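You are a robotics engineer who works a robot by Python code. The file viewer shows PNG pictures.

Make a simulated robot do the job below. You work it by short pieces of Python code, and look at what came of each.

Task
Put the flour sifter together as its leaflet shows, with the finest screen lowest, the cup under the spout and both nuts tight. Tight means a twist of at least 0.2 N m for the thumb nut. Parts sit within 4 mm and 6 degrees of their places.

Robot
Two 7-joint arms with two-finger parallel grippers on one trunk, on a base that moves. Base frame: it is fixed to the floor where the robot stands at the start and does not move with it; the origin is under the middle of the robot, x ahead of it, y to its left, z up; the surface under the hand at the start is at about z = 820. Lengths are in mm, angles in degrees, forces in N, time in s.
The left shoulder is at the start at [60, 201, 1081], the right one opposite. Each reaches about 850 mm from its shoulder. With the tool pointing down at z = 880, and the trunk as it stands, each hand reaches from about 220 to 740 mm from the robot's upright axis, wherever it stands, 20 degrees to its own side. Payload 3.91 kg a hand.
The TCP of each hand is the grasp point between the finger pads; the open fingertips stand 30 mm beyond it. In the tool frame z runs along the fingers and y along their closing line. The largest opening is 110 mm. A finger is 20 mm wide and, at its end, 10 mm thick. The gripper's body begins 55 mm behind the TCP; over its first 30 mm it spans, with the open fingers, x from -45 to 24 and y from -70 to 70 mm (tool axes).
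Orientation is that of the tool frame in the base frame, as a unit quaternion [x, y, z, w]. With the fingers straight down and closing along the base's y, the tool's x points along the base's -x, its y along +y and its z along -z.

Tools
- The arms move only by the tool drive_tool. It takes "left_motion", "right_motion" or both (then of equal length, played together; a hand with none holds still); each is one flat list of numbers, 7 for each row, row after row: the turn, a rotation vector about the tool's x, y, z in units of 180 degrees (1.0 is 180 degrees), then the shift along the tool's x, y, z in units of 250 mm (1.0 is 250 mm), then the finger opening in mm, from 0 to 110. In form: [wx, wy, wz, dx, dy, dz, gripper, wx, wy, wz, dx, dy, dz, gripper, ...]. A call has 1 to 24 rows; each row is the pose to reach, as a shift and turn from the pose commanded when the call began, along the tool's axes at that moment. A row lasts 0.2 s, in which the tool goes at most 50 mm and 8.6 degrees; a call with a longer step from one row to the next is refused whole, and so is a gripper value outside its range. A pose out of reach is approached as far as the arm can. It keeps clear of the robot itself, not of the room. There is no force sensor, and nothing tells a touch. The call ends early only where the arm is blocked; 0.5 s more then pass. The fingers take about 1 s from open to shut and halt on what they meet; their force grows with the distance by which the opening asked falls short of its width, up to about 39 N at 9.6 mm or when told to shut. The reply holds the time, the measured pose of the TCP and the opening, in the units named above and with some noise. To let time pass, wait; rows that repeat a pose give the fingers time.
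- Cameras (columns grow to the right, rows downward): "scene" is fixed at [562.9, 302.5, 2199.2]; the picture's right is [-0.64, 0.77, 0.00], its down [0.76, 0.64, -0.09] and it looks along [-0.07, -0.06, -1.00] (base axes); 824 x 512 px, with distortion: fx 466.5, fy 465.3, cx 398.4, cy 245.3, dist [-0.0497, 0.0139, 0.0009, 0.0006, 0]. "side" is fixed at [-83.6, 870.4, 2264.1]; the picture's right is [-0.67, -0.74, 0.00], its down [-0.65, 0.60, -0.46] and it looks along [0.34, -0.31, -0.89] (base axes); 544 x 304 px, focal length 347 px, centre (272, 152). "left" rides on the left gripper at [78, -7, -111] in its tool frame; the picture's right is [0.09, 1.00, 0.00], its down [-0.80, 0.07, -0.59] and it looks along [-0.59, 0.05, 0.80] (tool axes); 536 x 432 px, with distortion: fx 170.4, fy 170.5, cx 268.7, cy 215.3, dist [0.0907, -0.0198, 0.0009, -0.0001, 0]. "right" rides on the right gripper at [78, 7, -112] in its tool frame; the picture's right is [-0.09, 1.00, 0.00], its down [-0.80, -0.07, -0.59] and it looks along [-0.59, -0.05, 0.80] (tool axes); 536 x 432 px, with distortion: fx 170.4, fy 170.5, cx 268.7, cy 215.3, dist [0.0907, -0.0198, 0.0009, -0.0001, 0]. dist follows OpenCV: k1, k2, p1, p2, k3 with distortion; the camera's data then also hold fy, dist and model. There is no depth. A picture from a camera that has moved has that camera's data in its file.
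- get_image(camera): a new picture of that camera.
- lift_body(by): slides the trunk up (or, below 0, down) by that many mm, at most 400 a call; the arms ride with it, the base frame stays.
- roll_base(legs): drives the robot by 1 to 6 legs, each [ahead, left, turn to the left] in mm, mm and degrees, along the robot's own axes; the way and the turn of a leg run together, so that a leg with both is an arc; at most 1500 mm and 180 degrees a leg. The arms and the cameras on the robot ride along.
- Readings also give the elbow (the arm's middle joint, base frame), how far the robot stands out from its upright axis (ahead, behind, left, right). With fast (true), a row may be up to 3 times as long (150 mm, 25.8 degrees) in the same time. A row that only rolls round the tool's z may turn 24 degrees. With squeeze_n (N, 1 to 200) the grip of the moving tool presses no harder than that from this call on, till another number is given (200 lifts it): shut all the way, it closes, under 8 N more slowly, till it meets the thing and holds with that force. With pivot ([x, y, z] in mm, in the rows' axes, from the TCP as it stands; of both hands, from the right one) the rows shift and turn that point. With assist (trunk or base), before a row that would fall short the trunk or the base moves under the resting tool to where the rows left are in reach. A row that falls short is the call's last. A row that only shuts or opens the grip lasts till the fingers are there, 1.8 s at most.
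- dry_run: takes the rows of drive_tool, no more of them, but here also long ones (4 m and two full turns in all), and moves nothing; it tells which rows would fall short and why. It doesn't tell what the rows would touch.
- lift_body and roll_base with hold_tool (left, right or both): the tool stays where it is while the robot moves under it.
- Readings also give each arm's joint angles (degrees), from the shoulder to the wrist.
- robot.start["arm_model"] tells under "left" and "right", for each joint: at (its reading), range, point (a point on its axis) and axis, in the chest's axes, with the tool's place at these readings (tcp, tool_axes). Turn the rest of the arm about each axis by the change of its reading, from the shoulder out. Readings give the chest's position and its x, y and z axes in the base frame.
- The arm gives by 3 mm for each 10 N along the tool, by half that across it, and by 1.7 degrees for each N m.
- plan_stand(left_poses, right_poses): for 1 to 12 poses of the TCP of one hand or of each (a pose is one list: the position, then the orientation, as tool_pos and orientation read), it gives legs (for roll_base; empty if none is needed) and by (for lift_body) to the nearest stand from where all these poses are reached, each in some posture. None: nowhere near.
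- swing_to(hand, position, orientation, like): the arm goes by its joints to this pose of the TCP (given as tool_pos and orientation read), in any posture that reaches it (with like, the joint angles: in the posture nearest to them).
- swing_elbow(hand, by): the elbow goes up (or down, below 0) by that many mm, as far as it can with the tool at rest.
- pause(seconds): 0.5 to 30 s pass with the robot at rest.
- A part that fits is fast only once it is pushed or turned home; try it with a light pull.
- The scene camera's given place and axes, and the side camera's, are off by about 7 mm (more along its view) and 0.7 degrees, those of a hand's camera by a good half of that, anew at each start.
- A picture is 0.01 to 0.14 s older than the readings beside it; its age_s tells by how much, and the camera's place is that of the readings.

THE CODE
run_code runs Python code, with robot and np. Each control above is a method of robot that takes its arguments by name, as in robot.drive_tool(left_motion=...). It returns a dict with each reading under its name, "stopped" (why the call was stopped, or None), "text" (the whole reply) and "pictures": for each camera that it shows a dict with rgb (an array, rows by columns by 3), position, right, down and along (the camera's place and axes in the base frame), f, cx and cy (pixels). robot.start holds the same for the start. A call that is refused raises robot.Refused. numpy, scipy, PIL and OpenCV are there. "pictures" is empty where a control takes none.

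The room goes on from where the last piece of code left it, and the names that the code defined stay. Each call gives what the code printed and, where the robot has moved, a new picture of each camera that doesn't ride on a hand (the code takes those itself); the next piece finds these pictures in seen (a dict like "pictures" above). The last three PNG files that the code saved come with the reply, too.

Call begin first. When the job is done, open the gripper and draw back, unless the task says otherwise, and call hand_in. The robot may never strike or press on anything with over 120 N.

Request:
begin()

```text
The code runs in /workdir/runs/start0.
time_s: 0.0
left_tool_pos: [312.4, 429.1, 1182.8]
left_orientation: [0.0, 1.0, -0.002, 0.0]
left_width: 109.8
left_joint angles: [19.4, -6.4, -3.2, 90.6, -18.8, 87.9, -23.3]
left_elbow: [22.9, 304.3, 1399.3]
right_tool_pos: [445.0, 25.0, 1104.5]
right_orientation: [0.0, 1.0, 0.0, 0.0]
right_width: 110.1
right_joint angles: [-56.8, 39.6, -32.0, 79.7, 2.4, 75.4, 28.5]
right_elbow: [180.2, -119.5, 1388.1]
trunk travel left (down, up): [-525.0, 65.0]
robot x, y, heading: [-0.6, -3.9, 0.1]
stands out: [496.0, 287.0, 500.0, 296.0]
chest position: [2.3, 1.1, 1079.8]
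chest axes: [[1.0, 0.0, -0.0013], [0.0, 1.0, -0.0011], [0.0013, 0.0011, 1.0]]
at 0 s; pictures: scene, side
```

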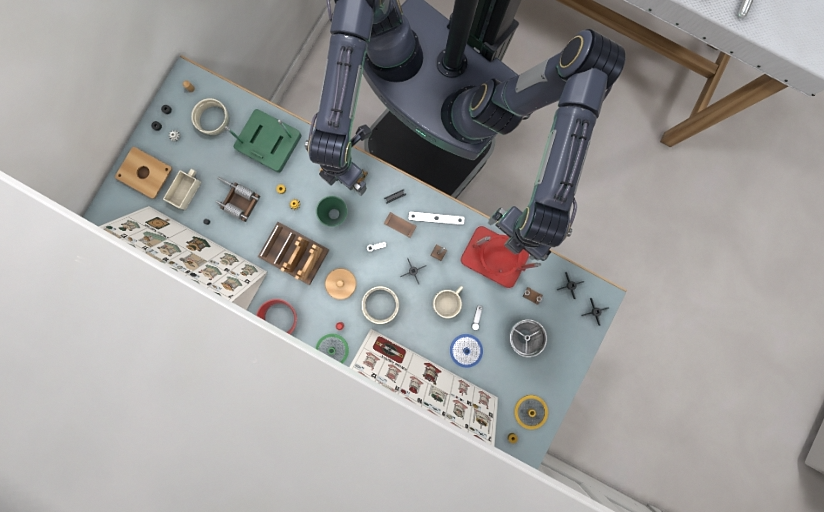

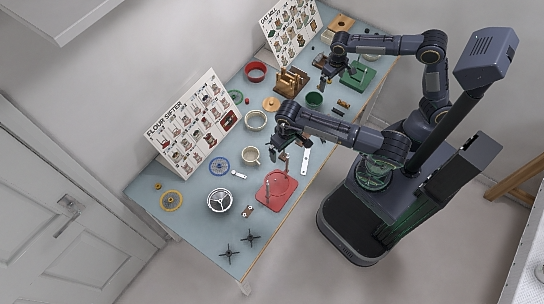

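```python
import numpy as np, cv2, json
from PIL import Image
print(robot.start.keys())
for k,v in robot.start.items():
    if k not in ('pictures',): print(k, v)
for c in ['left','right']:
    r=robot.get_image(camera=c)
    p=r['pictures'][c]
    print({k:v for k,v in p.items() if k!='rgb'})
    Image.fromarray(p['rgb']).resize((1072,864),Image.LANCZOS).save(f'{c}.png')
p=robot.start['pictures']['scene']
print({k:v for k,v in p.items() if k!='rgb'})
Image.fromarray(p['rgb'][30:490,60:660]).resize((1800,1380),Image.LANCZOS).save('scene.png')
```

```text
dict_keys(['stopped', 'text', 'time_s', 'left_tool_pos', 'left_orientation', 'left_width', 'left_joint angles', 'left_elbow', 'right_tool_pos', 'right_orientation', 'right_width', 'right_joint angles', 'right_elbow', 'trunk travel left (down, up)', 'robot x, y, heading', 'stands out', 'chest position', 'chest axes', 'pictures', 'arm_model'])
stopped None
text time_s: 0.0
left_tool_pos: [312.4, 429.1, 1182.8]
left_orientation: [0.0, 1.0, -0.002, 0.0]
left_width: 109.8
left_joint angles: [19.4, -6.4, -3.2, 90.6, -18.8, 87.9, -23.3]
left_elbow: [22.9, 304.3, 1399.3]
right_tool_pos: [445.0, 25.0, 1104.5]
right_orientation: [0.0, 1.0, 0.0, 0.0]
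right_width: 110.1
right_joint angles: [-56.8, 39.6, -32.0, 79.7, 2.4, 75.4, 28.5]
right_elbow: [180.2, -119.5, 1388.1]
trunk travel left (down, up): [-525.0, 65.0]
robot x, y, heading: [-0.6, -3.9, 0.1]
stands out: [496.0, 287.0, 500.0, 296.0]
chest position: [2.3, 1.1, 1079.8]
chest axes: [[1.0, 0.0, -0.0013], [0.0, 1.0, -0.0011], [0.0013, 0.0011, 1.0]]
time_s 0.0
left_tool_pos [312.4, 429.1, 1182.8]
left_orientation [0.0, 1.0, -0.002, 0.0]
left_width 109.8
left_joint angles [19.4, -6.4, -3.2, 90.6, -18.8, 87.9, -23.3]
left_elbow [22.9, 304.3, 1399.3]
right_tool_pos [445.0, 25.0, 1104.5]
right_orientation [0.0, 1.0, 0.0, 0.0]
right_width 110.1
right_joint angles [-56.8, 39.6, -32.0, 79.7, 2.4, 75.4, 28.5]
right_elbow [180.2, -119.5, 1388.1]
trunk travel left (down, up) [-525.0, 65.0]
robot x, y, heading [-0.6, -3.9, 0.1]
stands out [496.0, 287.0, 500.0, 296.0]
chest position [2.3, 1.1, 1079.8]
chest axes [[1.0, 0.0, -0.0013], [0.0, 1.0, -0.0011], [0.0013, 0.0011, 1.0]]
arm_model {'left': {'at': [19.44, -6.42, -3.24, 90.56, -18.81, 87.93, -23.31], 'range': [[-129.0, 129.0], [-84.0, 118.0], [-147.0, 147.0], [2.0, 152.0], [-164.0, 164.0], [-115.0, 115.0], [-172.0, 172.0]], 'point': [[58.8, 145.2, -150.7], [58.6, 200.2, 0.5], [47.8, 231.1, 96.5], [22.6, 303.3, 320.4], [114.2, 342.7, 317.0], [309.0, 426.7, 309.7], [309.1, 426.7, 239.7]], 'axis': [[-0.0012, 0.3419, 0.9398], [-0.3324, 0.8862, -0.3228], [0.1066, -0.3048, -0.9464], [-0.3848, 0.8651, -0.3219], [-0.9178, -0.3955, 0.0342], [-0.3957, 0.9184, 0.0004], [-0.0017, -0.0011, 1.0]], 'slides': [False, False, False, False, False, False, False], 'tcp': [309.3, 426.9, 104.7], 'tool_axes': [[-1.0, 0.0, -0.0017], [0.0, 1.0, 0.0011], [0.0017, 0.0011, -1.0]]}, 'right': {'at': [-56.79, 39.6, -31.96, 79.7, 2.43, 75.41, 28.48], 'range':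 [[-129.0, 129.0], [-84.0, 118.0], [-147.0, 147.0], [2.0, 152.0], [-164.0, 164.0], [-115.0, 115.0], [-172.0, 172.0]], 'point': [[58.8, -147.2, -151.0], [58.6, -202.6, 0.1], [93.9, -178.7, 92.1], [176.2, -122.9, 306.8], [261.2, -76.7, 281.9], [441.7, 21.5, 228.9], [441.8, 21.6, 158.9]], 'axis': [[0.0012, 0.3439, -0.939], [-0.837, 0.5143, 0.1873], [0.348, 0.2358, 0.9074], [-0.4865, 0.8728, -0.0403], [0.8507, 0.4626, -0.2495], [-0.4776, 0.8786, 0.0008], [0.0019, 0.0019, -1.0]], 'slides': [False, False, False, False, False, False, False], 'tcp': [442.1, 21.9, 23.9], 'tool_axes': [[-1.0, -0.0008, -0.0019], [-0.0008, 1.0, 0.0019], [0.0019, 0.0019, -1.0]]}}
{'position': array([ 235.5,  423.4, 1294.5]), 'right': array([-0.0871,  0.9962, -0.0014]), 'down': array([0.8018, 0.071 , 0.5934]), 'along': array([ 0.5913,  0.0506, -0.8049]), 'f': 170.4, 'cx': 268.7, 'cy': 215.3, 'fy': 170.5, 'dist': array([ 0.0907, -0.0198,  0.0009, -0.0001,  0.    ]), 'model': 'radial', 'age_s': 0.044}
{'position': array([ 366. ,   30.6, 1214.7]), 'right': array([0.0876, 0.9962, 0.002 ]), 'down': array([ 0.8011, -0.0716,  0.5942]), 'along': array([ 0.5921, -0.0505, -0.8043]), 'f': 170.4, 'cx': 268.7, 'cy': 215.3, 'fy': 170.5, 'dist': array([ 0.0907, -0.0198,  0.0009, -0.0001,  0.    ]), 'model': 'radial', 'age_s': 0.025}
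{'position': array([ 562.9,  302.5, 2199.2]), 'right': array([-0.6433,  0.7656,  0.    ]), 'down': array([ 0.7623,  0.6406, -0.0924]), 'along': array([-0.0708, -0.0595, -0.9957]), 'f': 466.5, 'cx': 398.4, 'cy': 245.3, 'fy': 465.3, 'dist': array([-0.0497,  0.0139,  0.0009,  0.0006,  0.    ]), 'model': 'radial', 'age_s': 0.043}
at 0 s; pictures: left.png, right.png, scene.png
```

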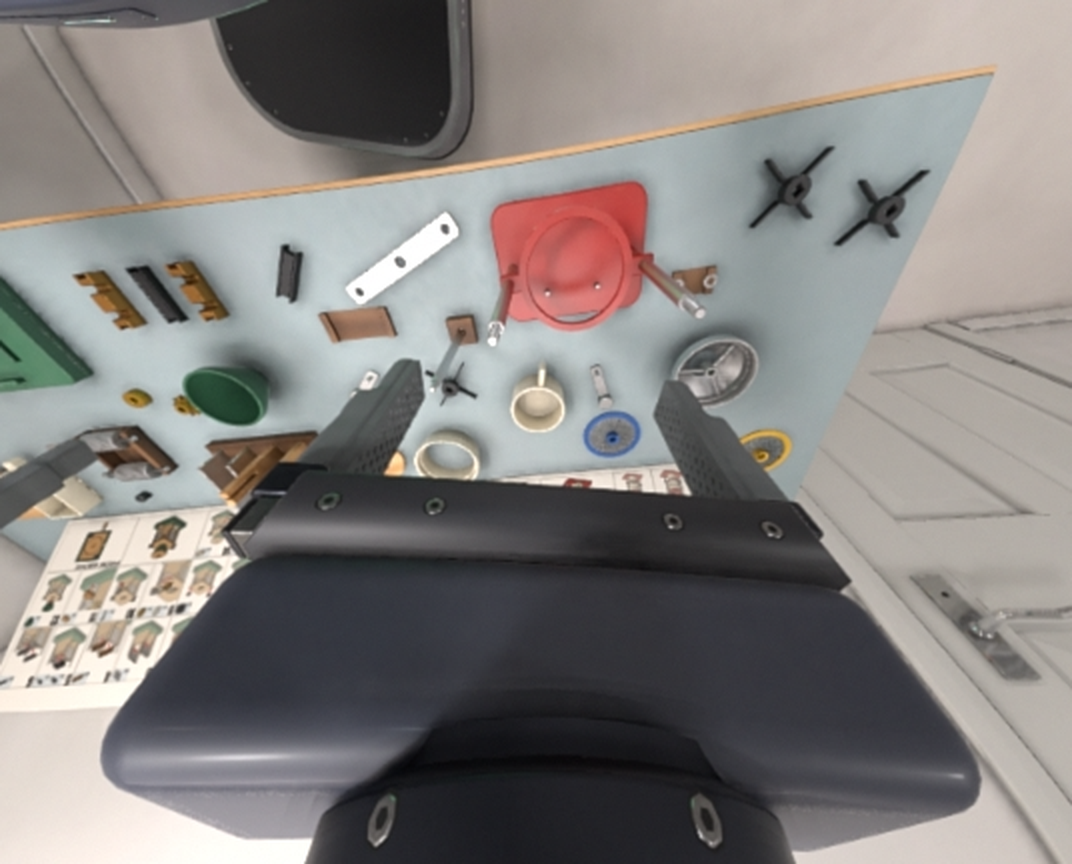

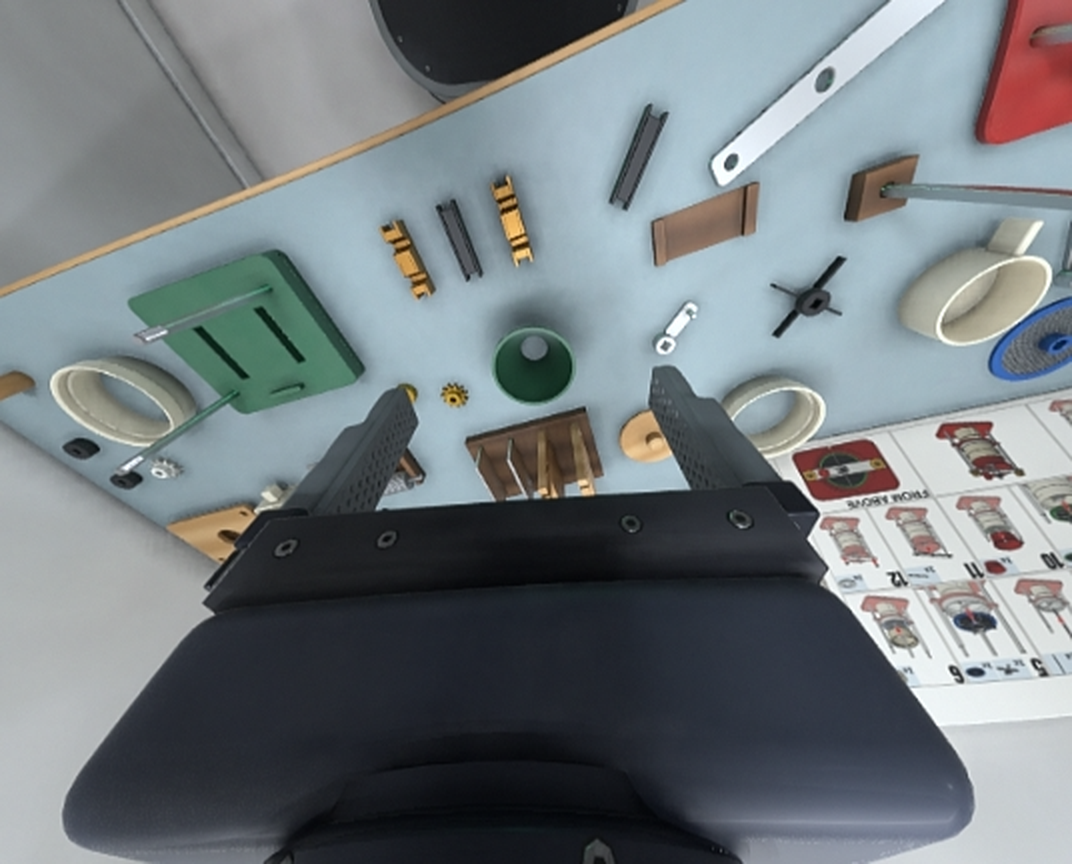

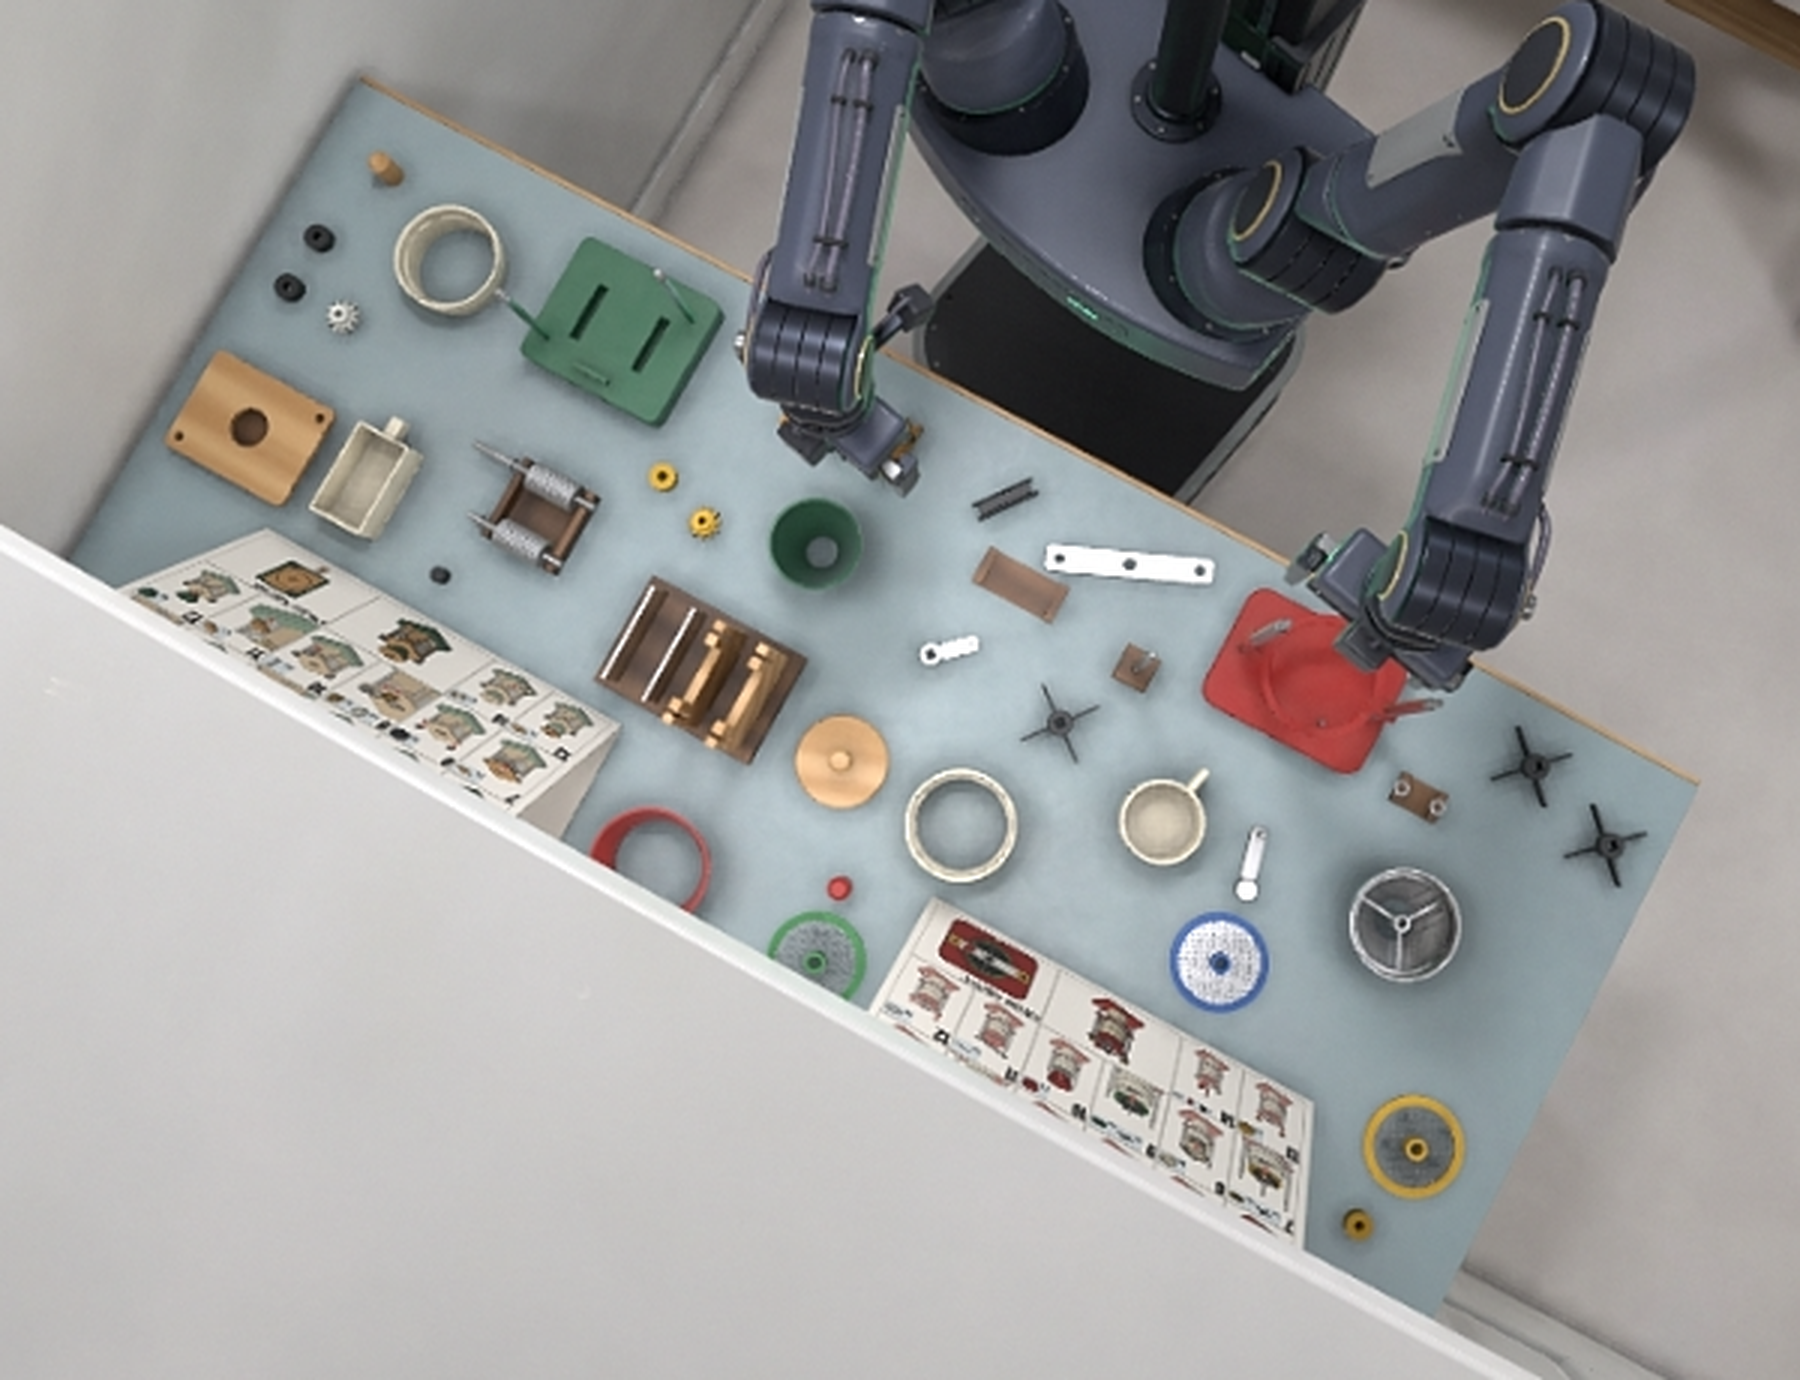

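```python
lib = r'''
import numpy as np, cv2, time
from PIL import Image, ImageDraw
from scipy.spatial.transform import Rotation as Rot, Slerp
np.set_printoptions(precision=2, suppress=True, linewidth=160)
def camR(p):
    R=np.array([p['right'],p['down'],p['along']],float)
    u,s,vt=np.linalg.svd(R); return u@vt
def camK(p):
    return np.array([[p['f'],0,p['cx']],[0,p.get('fy',p['f']),p['cy']],[0,0,1.]]), np.array(p.get('dist',np.zeros(5)),float)
def ray(p,uv):
    K,d=camK(p)
    uv=np.array(uv,float).reshape(-1,1,2)
    n=cv2.undistortPointsIter(uv,K,d,None,None,(3,100,1e-9)).reshape(-1,2)
    v=np.c_[n,np.ones(len(n))]@camR(p)
    return v/np.linalg.norm(v,axis=1,keepdims=True)
def onz(p,uv,z):
    v=ray(p,uv); o=np.array(p['position'],float)
    P=o+v*((z-o[2])/v[:,2])[:,None]
    return P[0] if np.ndim(uv)==1 else P
def proj(p,P):
    K,d=camK(p); Q=(np.array(P,float).reshape(-1,3)-np.array(p['position']))@camR(p).T
    z=np.maximum(Q[:,2],1e-3)
    x=Q[:,0]/z;y=Q[:,1]/z; r2=x*x+y*y
    k=1+d[0]*r2+d[1]*r2*r2+d[4]*r2**3
    xd=x*k+2*d[2]*x*y+d[3]*(r2+2*x*x); yd=y*k+d[2]*(r2+2*y*y)+2*d[3]*x*y
    uv=np.c_[K[0,0]*xd+K[0,2],K[1,1]*yd+K[1,2]]
    uv[(Q[:,2]<1)|(r2>4.2)]=-1e4
    return uv[0] if np.ndim(P)==1 else uv
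def tri(obs):
    A=np.zeros((3,3));b=np.zeros(3)
    for p,uv in obs:
        v=ray(p,uv)[0];M=np.eye(3)-np.outer(v,v);A+=M;b+=M@np.array(p['position'])
    X=np.linalg.solve(A,b)
    return X,[np.round(proj(p,X)-uv,1) for p,uv in obs]
'''
open('lib.py','w').write(lib); exec(lib)
S0=robot.start['pictures']['scene']; D0=robot.start['pictures']['side']
def sc(x,y): return np.array([(x+.5)/3-.5+60,(y+.5)/3-.5+30])
pts=dict(tblA=(362,77),tblB=(1699,783),tblC=(1445,1310),base=(1310,680),bar=(1130,564),shaft=(1137,667),rot1=(1060,722),rot2=(1535,767),rot3=(1607,846),cup=(1163,820),ring=(962,825),lid=(842,762),crank1=(948,650),crank2=(1252,862),blue=(1220,962),yellow=(1415,1146),green=(817,960),funnel=(1405,925),nutblk=(1418,797),ynut=(1357,1224),red=(840,888),redring=(652,865),ynut2=(662,477),leafA=(935,898),leafB=(1313,1102),gfun=(816,545),oring=(450,260))
for k,v in pts.items(): print(k,onz(S0,sc(*v),820))
Image.fromarray(D0['rgb'][0:304,110:410]).resize((1500,1520),Image.LANCZOS).save('side.png')
import time
```

```text
tblA [ 445.33 -693.56  820.  ]
tblB [133.23 825.53 820.  ]
tblC [690.73 947.5  820.  ]
base [303.09 463.83 820.  ]
bar [328.34 253.39 820.  ]
shaft [403.35 324.42 820.  ]
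rot1 [494.14 301.06 820.  ]
rot2 [226.49 689.27 820.  ]
rot3 [241.53 792.55 820.  ]
cup [503.05 439.98 820.  ]
ring [633.38 292.41 820.  ]
lid [662.3  162.27 820.  ]
crank1 [510.66 170.43 820.  ]
crank2 [478.65 532.8  820.  ]
blue [573.53 570.16 820.  ]
yellow [588.65 827.27 820.  ]
green [824.24 268.96 820.  ]
funnel [429.91 686.55 820.  ]
nutblk [324.35 618.31 820.  ]
ynut [681.89 830.6  820.  ]
red [756.92 240.83 820.  ]
redring [859.2  85.2 820. ]
ynut2 [ 562.27 -163.32  820.  ]
leafA [704.5  318.04 820.  ]
leafB [619.37 724.55 820.  ]
gfun [515.01   1.23 820.  ]
oring [ 532.68 -484.19  820.  ]
at 0 s; pictures: side.png
```

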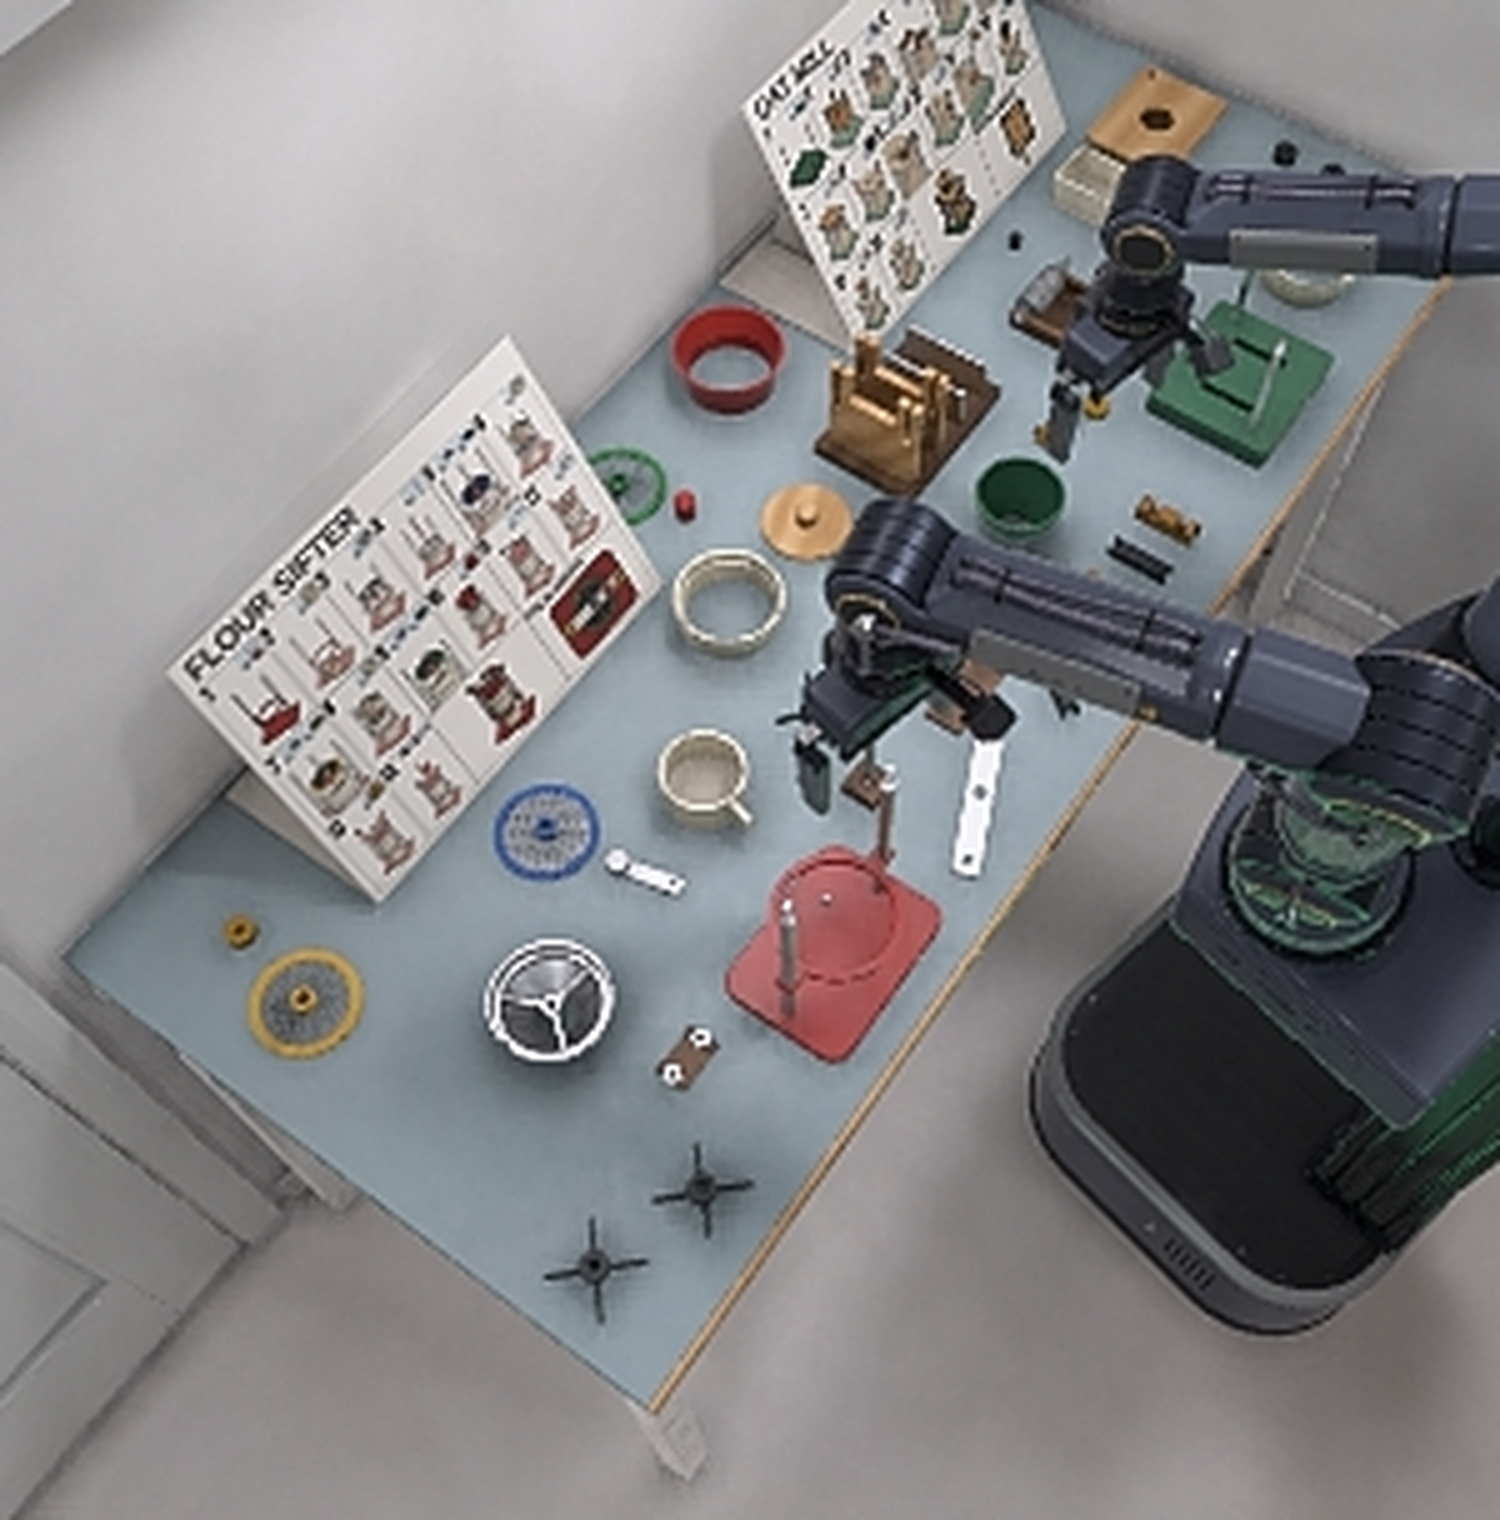

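```python
def sd(x,y): return np.array([(x+.5)/5-.5+110,(y+.5)/5-.5])
BL=onz(D0,sd(378,903),820); BR=onz(D0,sd(662,585),820)
print(BL,BR)
e=(BR-BL)/np.linalg.norm(BR-BL)
for B,uv in ((BL,sd(165,668)),(BR,sd(505,337))):
    v=ray(D0,uv)[0];o=np.array(D0['position']);t=((B-o)@e)/(v@e);T=o+t*v;print(T,T-B,np.linalg.norm(T-B))
for a,b in [((1699,783),(652,1410)),((1313,1102),(378,903)),((935,898),(662,585)),((1357,1224),(240,930)),((1220,962),(547,830)),((1285,622),(890,775)),((1437,702),(788,905))]:
    print(tri([(S0,sc(*a)),(D0,sd(*b))]))
lib2=r'''
class St: pass
ST=St(); ST.r=robot.start; ST.cmd={}; ST.grip={'left':110.,'right':110.}
def upd(r):
    ST.r=r; return r
def meas(h,r=None):
    r=r or ST.r
    return np.array(r[h+'_tool_pos'],float), Rot.from_quat(r[h+'_orientation']).as_matrix()
def Rz(a): return Rot.from_euler('z',a,degrees=True).as_matrix()
def Ry(a): return Rot.from_euler('y',a,degrees=True).as_matrix()
def Rx(a): return Rot.from_euler('x',a,degrees=True).as_matrix()
RD=np.diag([-1.,1,-1])
def down(yaw=0,pitch=0,roll=0):
    # yaw about base z; pitch>0 tilts the fingers to point forward (away from the camera side)
    return Rz(yaw)@Ry(-pitch)@Rx(roll)@RD
def quat(R): return [float(x) for x in Rot.from_matrix(R).as_quat()]
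def ypr(R):
    a=Rot.from_matrix(R@RD.T).as_euler('ZYX',degrees=True); return np.array([a[0],-a[1],a[2]])
def rowof(P0,R0,P,R,g):
    w=Rot.from_matrix(R0.T@R).as_rotvec()/np.pi
    return [*map(float,w),*map(float,R0.T@(P-P0)/250),float(g)]
def stat(h=None):
    for k in ([h] if h else ['left','right']):
        P,R=meas(k); print(k,'P',P,'ypr',ypr(R),'w',ST.r[k+'_width'],'q',ST.r[k+'_joint angles'])
def shot(c):
    r=robot.get_image(camera=c); upd(r); p=r['pictures'][c]
    if c in('left','right'):
        p['tool']=meas(c,r); p['width']=r[c+'_width']
    return p
'''
open('lib2.py','w').write(lib2); exec(lib2)
stat()
r=robot.dry_run(left_motion=[0,0,0,0,0,0.1,110]); print(r['text'])
```

```text
[629.66 747.84 820.  ] [718.05 339.24 820.  ]
[ 765.75  777.28 1098.51] [136.1   29.44 278.51] 311.3755326304366
[ 863.37  370.67 1083.75] [145.32  31.44 263.75] 302.76970570483513
(array([131.43, 837.63, 801.37]), [array([0.5, 2.1]), array([ 1.6, -0. ])])
(array([627.51, 738.29, 806.31]), [array([0.9, 4.1]), array([2.7, 0.2])])
(array([713.24, 327.63, 813.39]), [array([0.7, 4.2]), array([2.5, 0. ])])
(array([690.62, 845.98, 804.73]), [array([0.9, 4.1]), array([2.6, 0.3])])
(array([580.66, 580.57, 810.55]), [array([0.7, 3.8]), array([2.4, 0.1])])
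(array([ 328.16,  398.12, 1048.55]), [array([0.7, 3.8]), array([ 2.4, -0.2])])
(array([ 299.05,  534.34, 1054.04]), [array([0.6, 3.2]), array([ 2.1, -0.1])])
left P [ 312.4  429.1 1182.8] ypr [ 0.   -0.   -0.23] w 109.8 q [19.4, -6.4, -3.2, 90.6, -18.8, 87.9, -23.3]
right P [ 445.    25.  1104.5] ypr [ 0. -0.  0.] w 110.1 q [-56.8, 39.6, -32.0, 79.7, 2.4, 75.4, 28.5]
every row is in reach
at 0 s; pictures: scene, side
```

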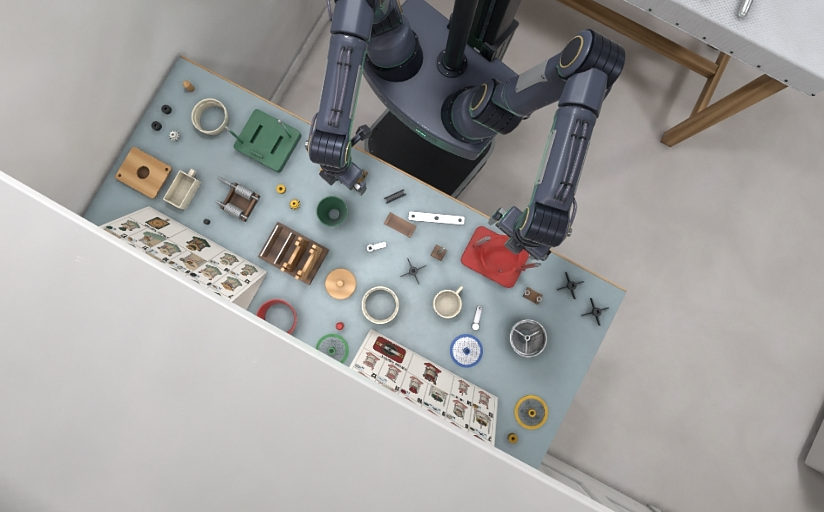

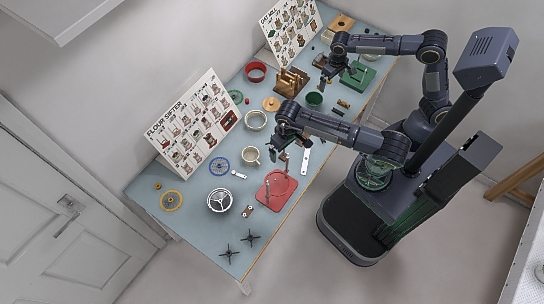

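```python
lib3=r'''
def sync(h,n=3):
    Ps=[];Rs=[]
    for i in range(n):
        r=upd(robot.get_image(camera=h)); P,R=meas(h); Ps.append(P);Rs.append(R)
    ST.cmd[h]=(np.mean(Ps,0),Rot.from_matrix(Rs).mean().as_matrix())
    return np.array(Ps)
def interp(P0,R0,P,R,v,w):
    rv=Rot.from_matrix(R0.T@R).as_rotvec()
    n=max(1,int(np.ceil(max(np.linalg.norm(P-P0)/v,np.degrees(np.linalg.norm(rv))/w)-1e-9)))
    return [(P0+(P-P0)*k/n,R0@Rot.from_rotvec(rv*k/n).as_matrix()) for k in range(1,n+1)]
def play(h,poses,g=None,quiet=False,**kw):
    if g is not None: ST.grip[h]=float(g)
    i=0
    while i<len(poses):
        P0,R0=ST.cmd[h]; ch=[]
        for ps in poses[i:i+24]:
            if ch and np.linalg.norm(Rot.from_matrix(R0.T@ps[1]).as_rotvec())>np.radians(170): break
            ch.append(ps)
        rows=[]
        for ps in ch: rows+=rowof(P0,R0,ps[0],ps[1],ps[2] if len(ps)>2 else ST.grip[h])
        r=upd(robot.drive_tool(**{h+'_motion':rows},**kw))
        if len(ch[-1])>2: ST.grip[h]=ch[-1][2]
        ST.cmd[h]=(np.array(ch[-1][0],float),ch[-1][1]); i+=len(ch)
        if r['stopped']:
            print('STOPPED',r['stopped']); print(r['text']); sync(h); raise RuntimeError('stopped')
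    if not quiet: err(h)
    return r
def err(h):
    P,R=meas(h);Pc,Rc=ST.cmd[h]
    print(h,'at',P,'ypr',ypr(R),'dP',P-Pc,'dR',np.degrees(Rot.from_matrix(R@Rc.T).as_rotvec()),'w',ST.r[h+'_width'],'q',np.round(ST.r[h+'_joint angles']).astype(int).tolist())
def plan(h,wps,v=35,w=7):
    P0,R0=ST.cmd[h]; out=[]
    for wp in wps:
        if isinstance(wp,tuple) and len(wp)==2: P,R=wp
        else: P,R=wp,None
        P=P0 if P is None else np.array(P,float); R=R0 if R is None else R
        out+=interp(P0,R0,P,R,v,w); P0,R0=P,R
    return out
def dry(h,wps,pr=True):
    ps=plan(h,wps,v=49,w=8.5)
    if len(ps)>24: ps=[ps[int(round(k))] for k in np.linspace(0,len(ps)-1,24)]
    P0,R0=ST.cmd[h]; rows=[]
    for P,R in ps: rows+=rowof(P0,R0,P,R,ST.grip[h])
    t=robot.dry_run(**{h+'_motion':rows})['text']
    ok='every row is in reach' in t
    if pr and not ok: print('DRY',t)
    return ok
def go(h,*wps,v=35,w=7,g=None,check=True,quiet=False,**kw):
    if check and not dry(h,wps): raise RuntimeError('dry run failed')
    return play(h,plan(h,wps,v,w),g,quiet,**kw)
def rel(h,d,**kw): return go(h,ST.cmd[h][0]+np.array(d,float),**kw)
def grip(h,g,n=2,**kw):
    return play(h,[ST.cmd[h]]*n,g,**kw)
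CAMT={'left':np.array([78.,-7,-111]),'right':np.array([78.,7,-112])}
def save(p,name,s=2,box=None,rot=False):
    a=p['rgb'] if isinstance(p,dict) else p
    if box: a=a[box[1]:box[3],box[0]:box[2]]
    if rot: a=a[::-1,::-1]
    Image.fromarray(np.ascontiguousarray(a)).resize((int(a.shape[1]*s),int(a.shape[0]*s)),Image.LANCZOS).save(name+'.png')
def rect(p,O,ex,ey,w,hh,res):
    # rectified view of the plane O + ex*u + ey*v (u right, v down)
    u,v=np.meshgrid(np.arange(0,w,res),np.arange(0,hh,res))
    P=O+u[...,None]*ex+v[...,None]*ey
    uv=proj(p,P.reshape(-1,3)).reshape(u.shape+(2,)).astype(np.float32)
    return cv2.remap(p['rgb'],uv[...,0],uv[...,1],cv2.INTER_LANCZOS4)
'''
open('lib3.py','w').write(lib3); exec(lib3)
print(sync('left',6)); print(sync('right',6))
LB=np.array([624.,736,820]); LE=np.array([0.207,-0.978,0]); 
t=np.radians(27); LU=np.array([0.978*np.sin(t),0.207*np.sin(t),np.cos(t)]); LN=np.cross(LE,LU); print(LN)
def leafpose(u,v,d,pitch=63,h='left'):
    R=down(12,pitch); C=LB+LE*u+LU*v-R[:,2]*d
    return (C-R@CAMT[h],R)
P,R=leafpose(209,140,290); print(P)
go('left',([450,480,1200],down(12,30)),(P,R))
L1=shot('left'); save(L1,'l',2.5,rot=True)
```

```text
Traceback (most recent call last):
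  File "code4", line 70, in <module>
    print(sync('left',6)); print(sync('right',6))
          ~~~~^^^^^^^^^^
KeyError: 'left_tool_pos'
at 0 s; pictures: none, as the robot has not moved
```

```python
r=robot.get_image(camera='left'); print(r.keys()); print(r['text']); print(r['pictures']['left'].keys())
r=robot.pause(seconds=0.5); print(r.keys()); print(r['text'])
for i in range(5):
    r=robot.pause(seconds=0.5); print(r['left_tool_pos'],r['left_orientation'],r['left_joint angles'],r['robot x, y, heading'],r['chest position'])
    p=robot.get_image(camera='left')['pictures']['left']; print('    ',p['position'],p['along'].tolist())
```

```text
dict_keys(['stopped', 'text', 'taken', 'pictures'])
taken
dict_keys(['position', 'right', 'down', 'along', 'f', 'cx', 'cy', 'fy', 'dist', 'model', 'age_s', 'rgb'])
dict_keys(['stopped', 'text', 'time_s', 'left_tool_pos', 'left_orientation', 'left_width', 'left_joint angles', 'left_elbow', 'right_tool_pos', 'right_orientation', 'right_width', 'right_joint angles', 'right_elbow', 'trunk travel left (down, up)', 'robot x, y, heading', 'stands out', 'chest position', 'chest axes', 'pictures'])
time_s: 0.5
left_tool_pos: [312.1, 429.0, 1182.9]
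left_orientation: [0.0, 1.0, -0.002, -0.001]
left_width: 109.8
left_joint angles: [19.4, -6.4, -3.3, 90.5, -18.8, 88.0, -23.3]
left_elbow: [22.9, 304.3, 1399.3]
right_tool_pos: [444.6, 24.8, 1104.8]
right_orientation: [0.0, 1.0, -0.001, -0.001]
right_width: 110.1
right_joint angles: [-56.8, 39.6, -32.0, 79.7, 2.4, 75.5, 28.5]
right_elbow: [178.4, -120.1, 1388.6]
trunk travel left (down, up): [-525.0, 65.0]
robot x, y, heading: [-0.6, -3.9, 0.1]
stands out: [495.0, 287.0, 499.0, 296.0]
chest position: [2.3, 1.1, 1079.8]
chest axes: [[1.0, 0.0, -0.0013], [0.0, 1.0, -0.0011], [0.0013, 0.0011, 1.0]]
[312.1, 429.1, 1182.9] [0.0, 1.0, -0.002, -0.001] [19.4, -6.4, -3.3, 90.6, -18.8, 88.0, -23.3] [-0.6, -3.9, 0.1] [2.3, 1.1, 1079.8]
     [ 235.3  423.5 1294.7] [0.5906, 0.0498, -0.8054]
[312.1, 429.0, 1182.8] [0.0, 1.0, -0.002, -0.001] [19.4, -6.4, -3.3, 90.6, -18.8, 88.0, -23.3] [-0.6, -3.9, 0.1] [2.3, 1.1, 1079.8]
     [ 235.3  423.5 1294.6] [0.5905, 0.0498, -0.8055]
[312.1, 429.0, 1182.8] [0.0, 1.0, -0.002, -0.001] [19.4, -6.4, -3.3, 90.6, -18.8, 88.0, -23.3] [-0.6, -3.9, 0.1] [2.3, 1.1, 1079.8]
     [ 235.3  423.5 1294.7] [0.5906, 0.0498, -0.8055]
[312.1, 429.0, 1182.8] [0.0, 1.0, -0.002, -0.001] [19.4, -6.4, -3.3, 90.6, -18.8, 88.0, -23.3] [-0.6, -3.9, 0.1] [2.3, 1.1, 1079.8]
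     [ 235.3  423.5 1294.7] [0.5905, 0.0498, -0.8055]
[312.1, 429.0, 1182.8] [0.0, 1.0, -0.002, -0.001] [19.4, -6.4, -3.3, 90.6, -18.8, 88.0, -23.3] [-0.6, -3.9, 0.1] [2.3, 1.1, 1079.8]
     [ 235.3  423.5 1294.7] [0.5905, 0.0498, -0.8055]
at 3 s; pictures: scene, side
```

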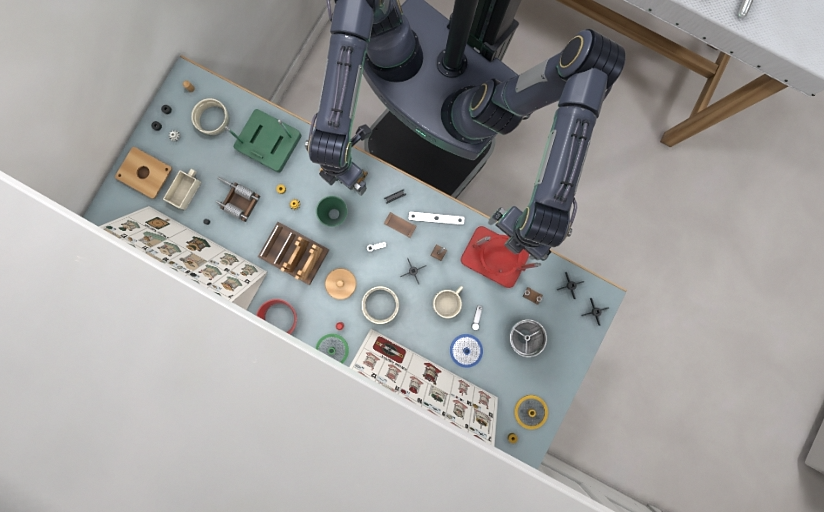

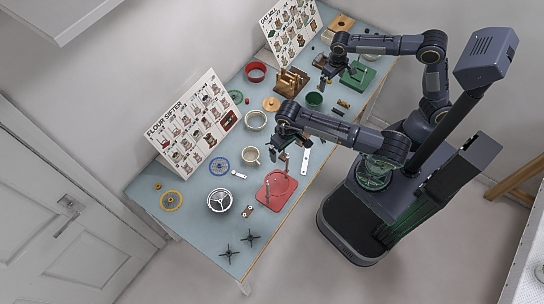

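```python
lib4=r'''
def sync(h,n=1):
    upd(robot.pause(seconds=0.5)); ST.cmd[h]=meas(h); return ST.cmd[h][0]
def shot(c):
    p=robot.get_image(camera=c)['pictures'][c]
    if c in('left','right'):
        p['tool']=meas(c); p['width']=ST.r[c+'_width']; p['hand']=c
    return p
'''
open('lib4.py','w').write(lib4); exec(lib4)
print(sync('left')); print(sync('right'))
LB=np.array([624.,736,820]); LE=np.array([0.207,-0.978,0]); 
t=np.radians(27); LU=np.array([0.978*np.sin(t),0.207*np.sin(t),np.cos(t)]); LN=np.cross(LE,LU); print(LN)
def leafpose(u,v,d,pitch=63,h='left'):
    R=down(12,pitch); C=LB+LE*u+LU*v-R[:,2]*d
    return (C-R@CAMT[h],R)
P,R=leafpose(209,140,290); print(P)
go('left',([450,480,1200],down(12,30)),(P,R))
L1=shot('left'); save(L1,'l',2.5,rot=True)
```

```text
[ 312.1  429.  1182.8]
[ 444.6   24.8 1104.8]
[-0.87 -0.18  0.45]
[ 606.6  525.8 1095.5]
left at [ 607.3  527.1 1099.9] ypr [11.78 63.22  0.57] dP [0.7 1.3 4.4] dR [ 0.3  -0.16  0.29] w 109.8 q [51, 26, 27, 86, 25, 3, -59]
at 7 s; pictures: scene, side, l.png
```

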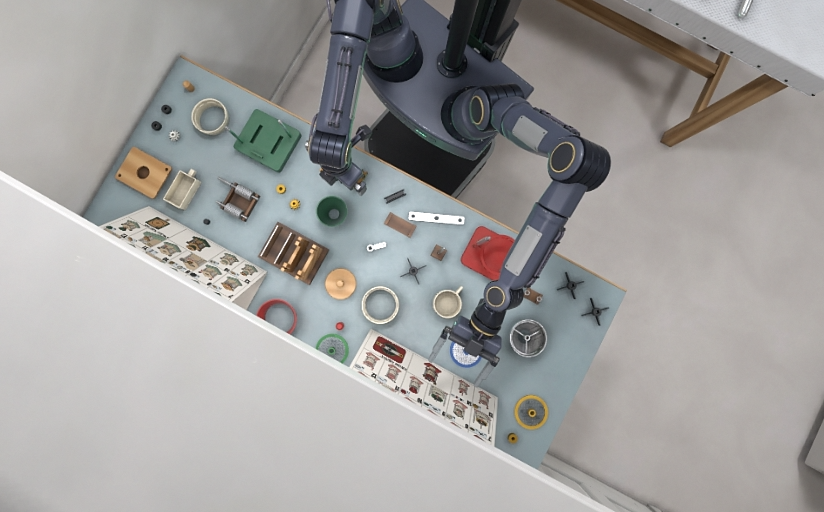

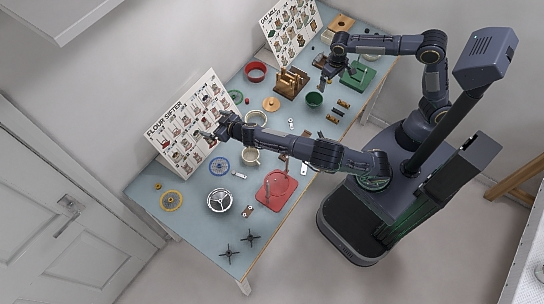

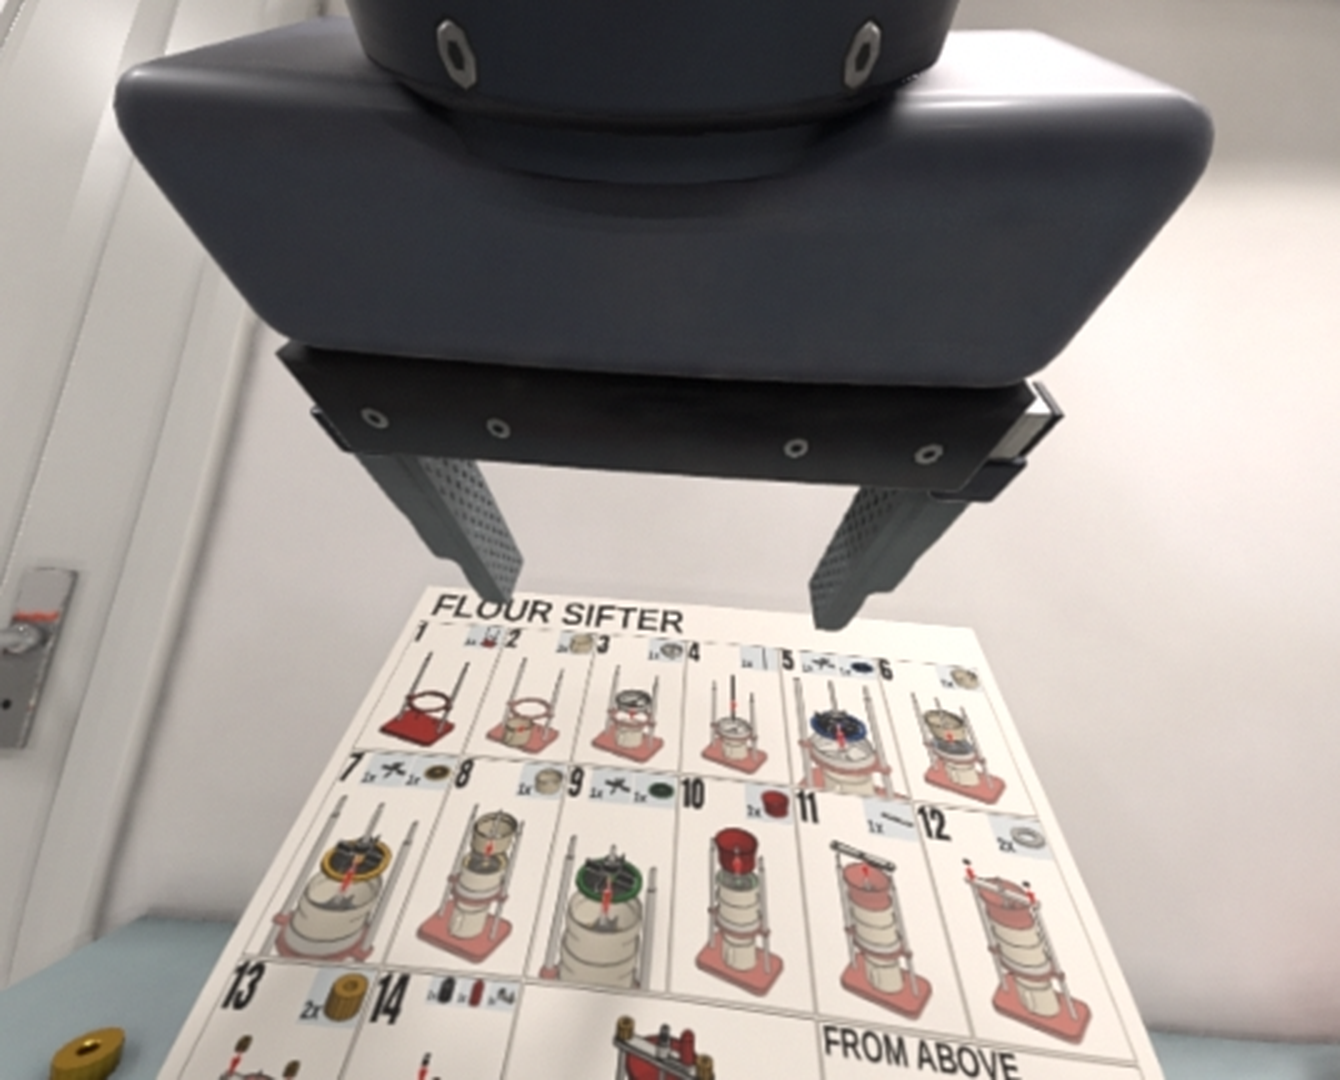

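```python
upd(robot.pause(seconds=1)); err('left'); print(ST.r['chest position'])
L1=shot('left')
go('left',leafpose(209,60,260,55)); upd(robot.pause(seconds=0.5)); err('left')
L2=shot('left')
a=rect(L1,LB+LU*330-LE*20,LE,-LU,460,350,0.33); b=rect(L2,LB+LU*330-LE*20,LE,-LU,460,350,0.33)
save(a,'a',1); save(b,'b',1)
```

```text
left at [ 607.4  527.1 1097.9] ypr [11.7  63.21  0.49] dP [0.8 1.3 2.4] dR [ 0.26 -0.17  0.13] w 109.8 q [51, 26, 27, 86, 25, 3, -60]
[1.0, 1.7, 1080.4]
left at [ 614.9  528.4 1024.7] ypr [11.63 55.12  0.53] dP [-1.92  0.39  1.88] dR [ 0.32 -0.05  0.07] w 109.8 q [42, 32, 13, 82, 24, 5, -56]
left at [ 615.1  528.3 1024.8] ypr [11.63 55.12  0.53] dP [-1.72  0.29  1.98] dR [ 0.32 -0.05  0.07] w 109.8 q [42, 32, 13, 82, 24, 5, -56]
at 10 s; pictures: scene, side, a.png, b.png
```

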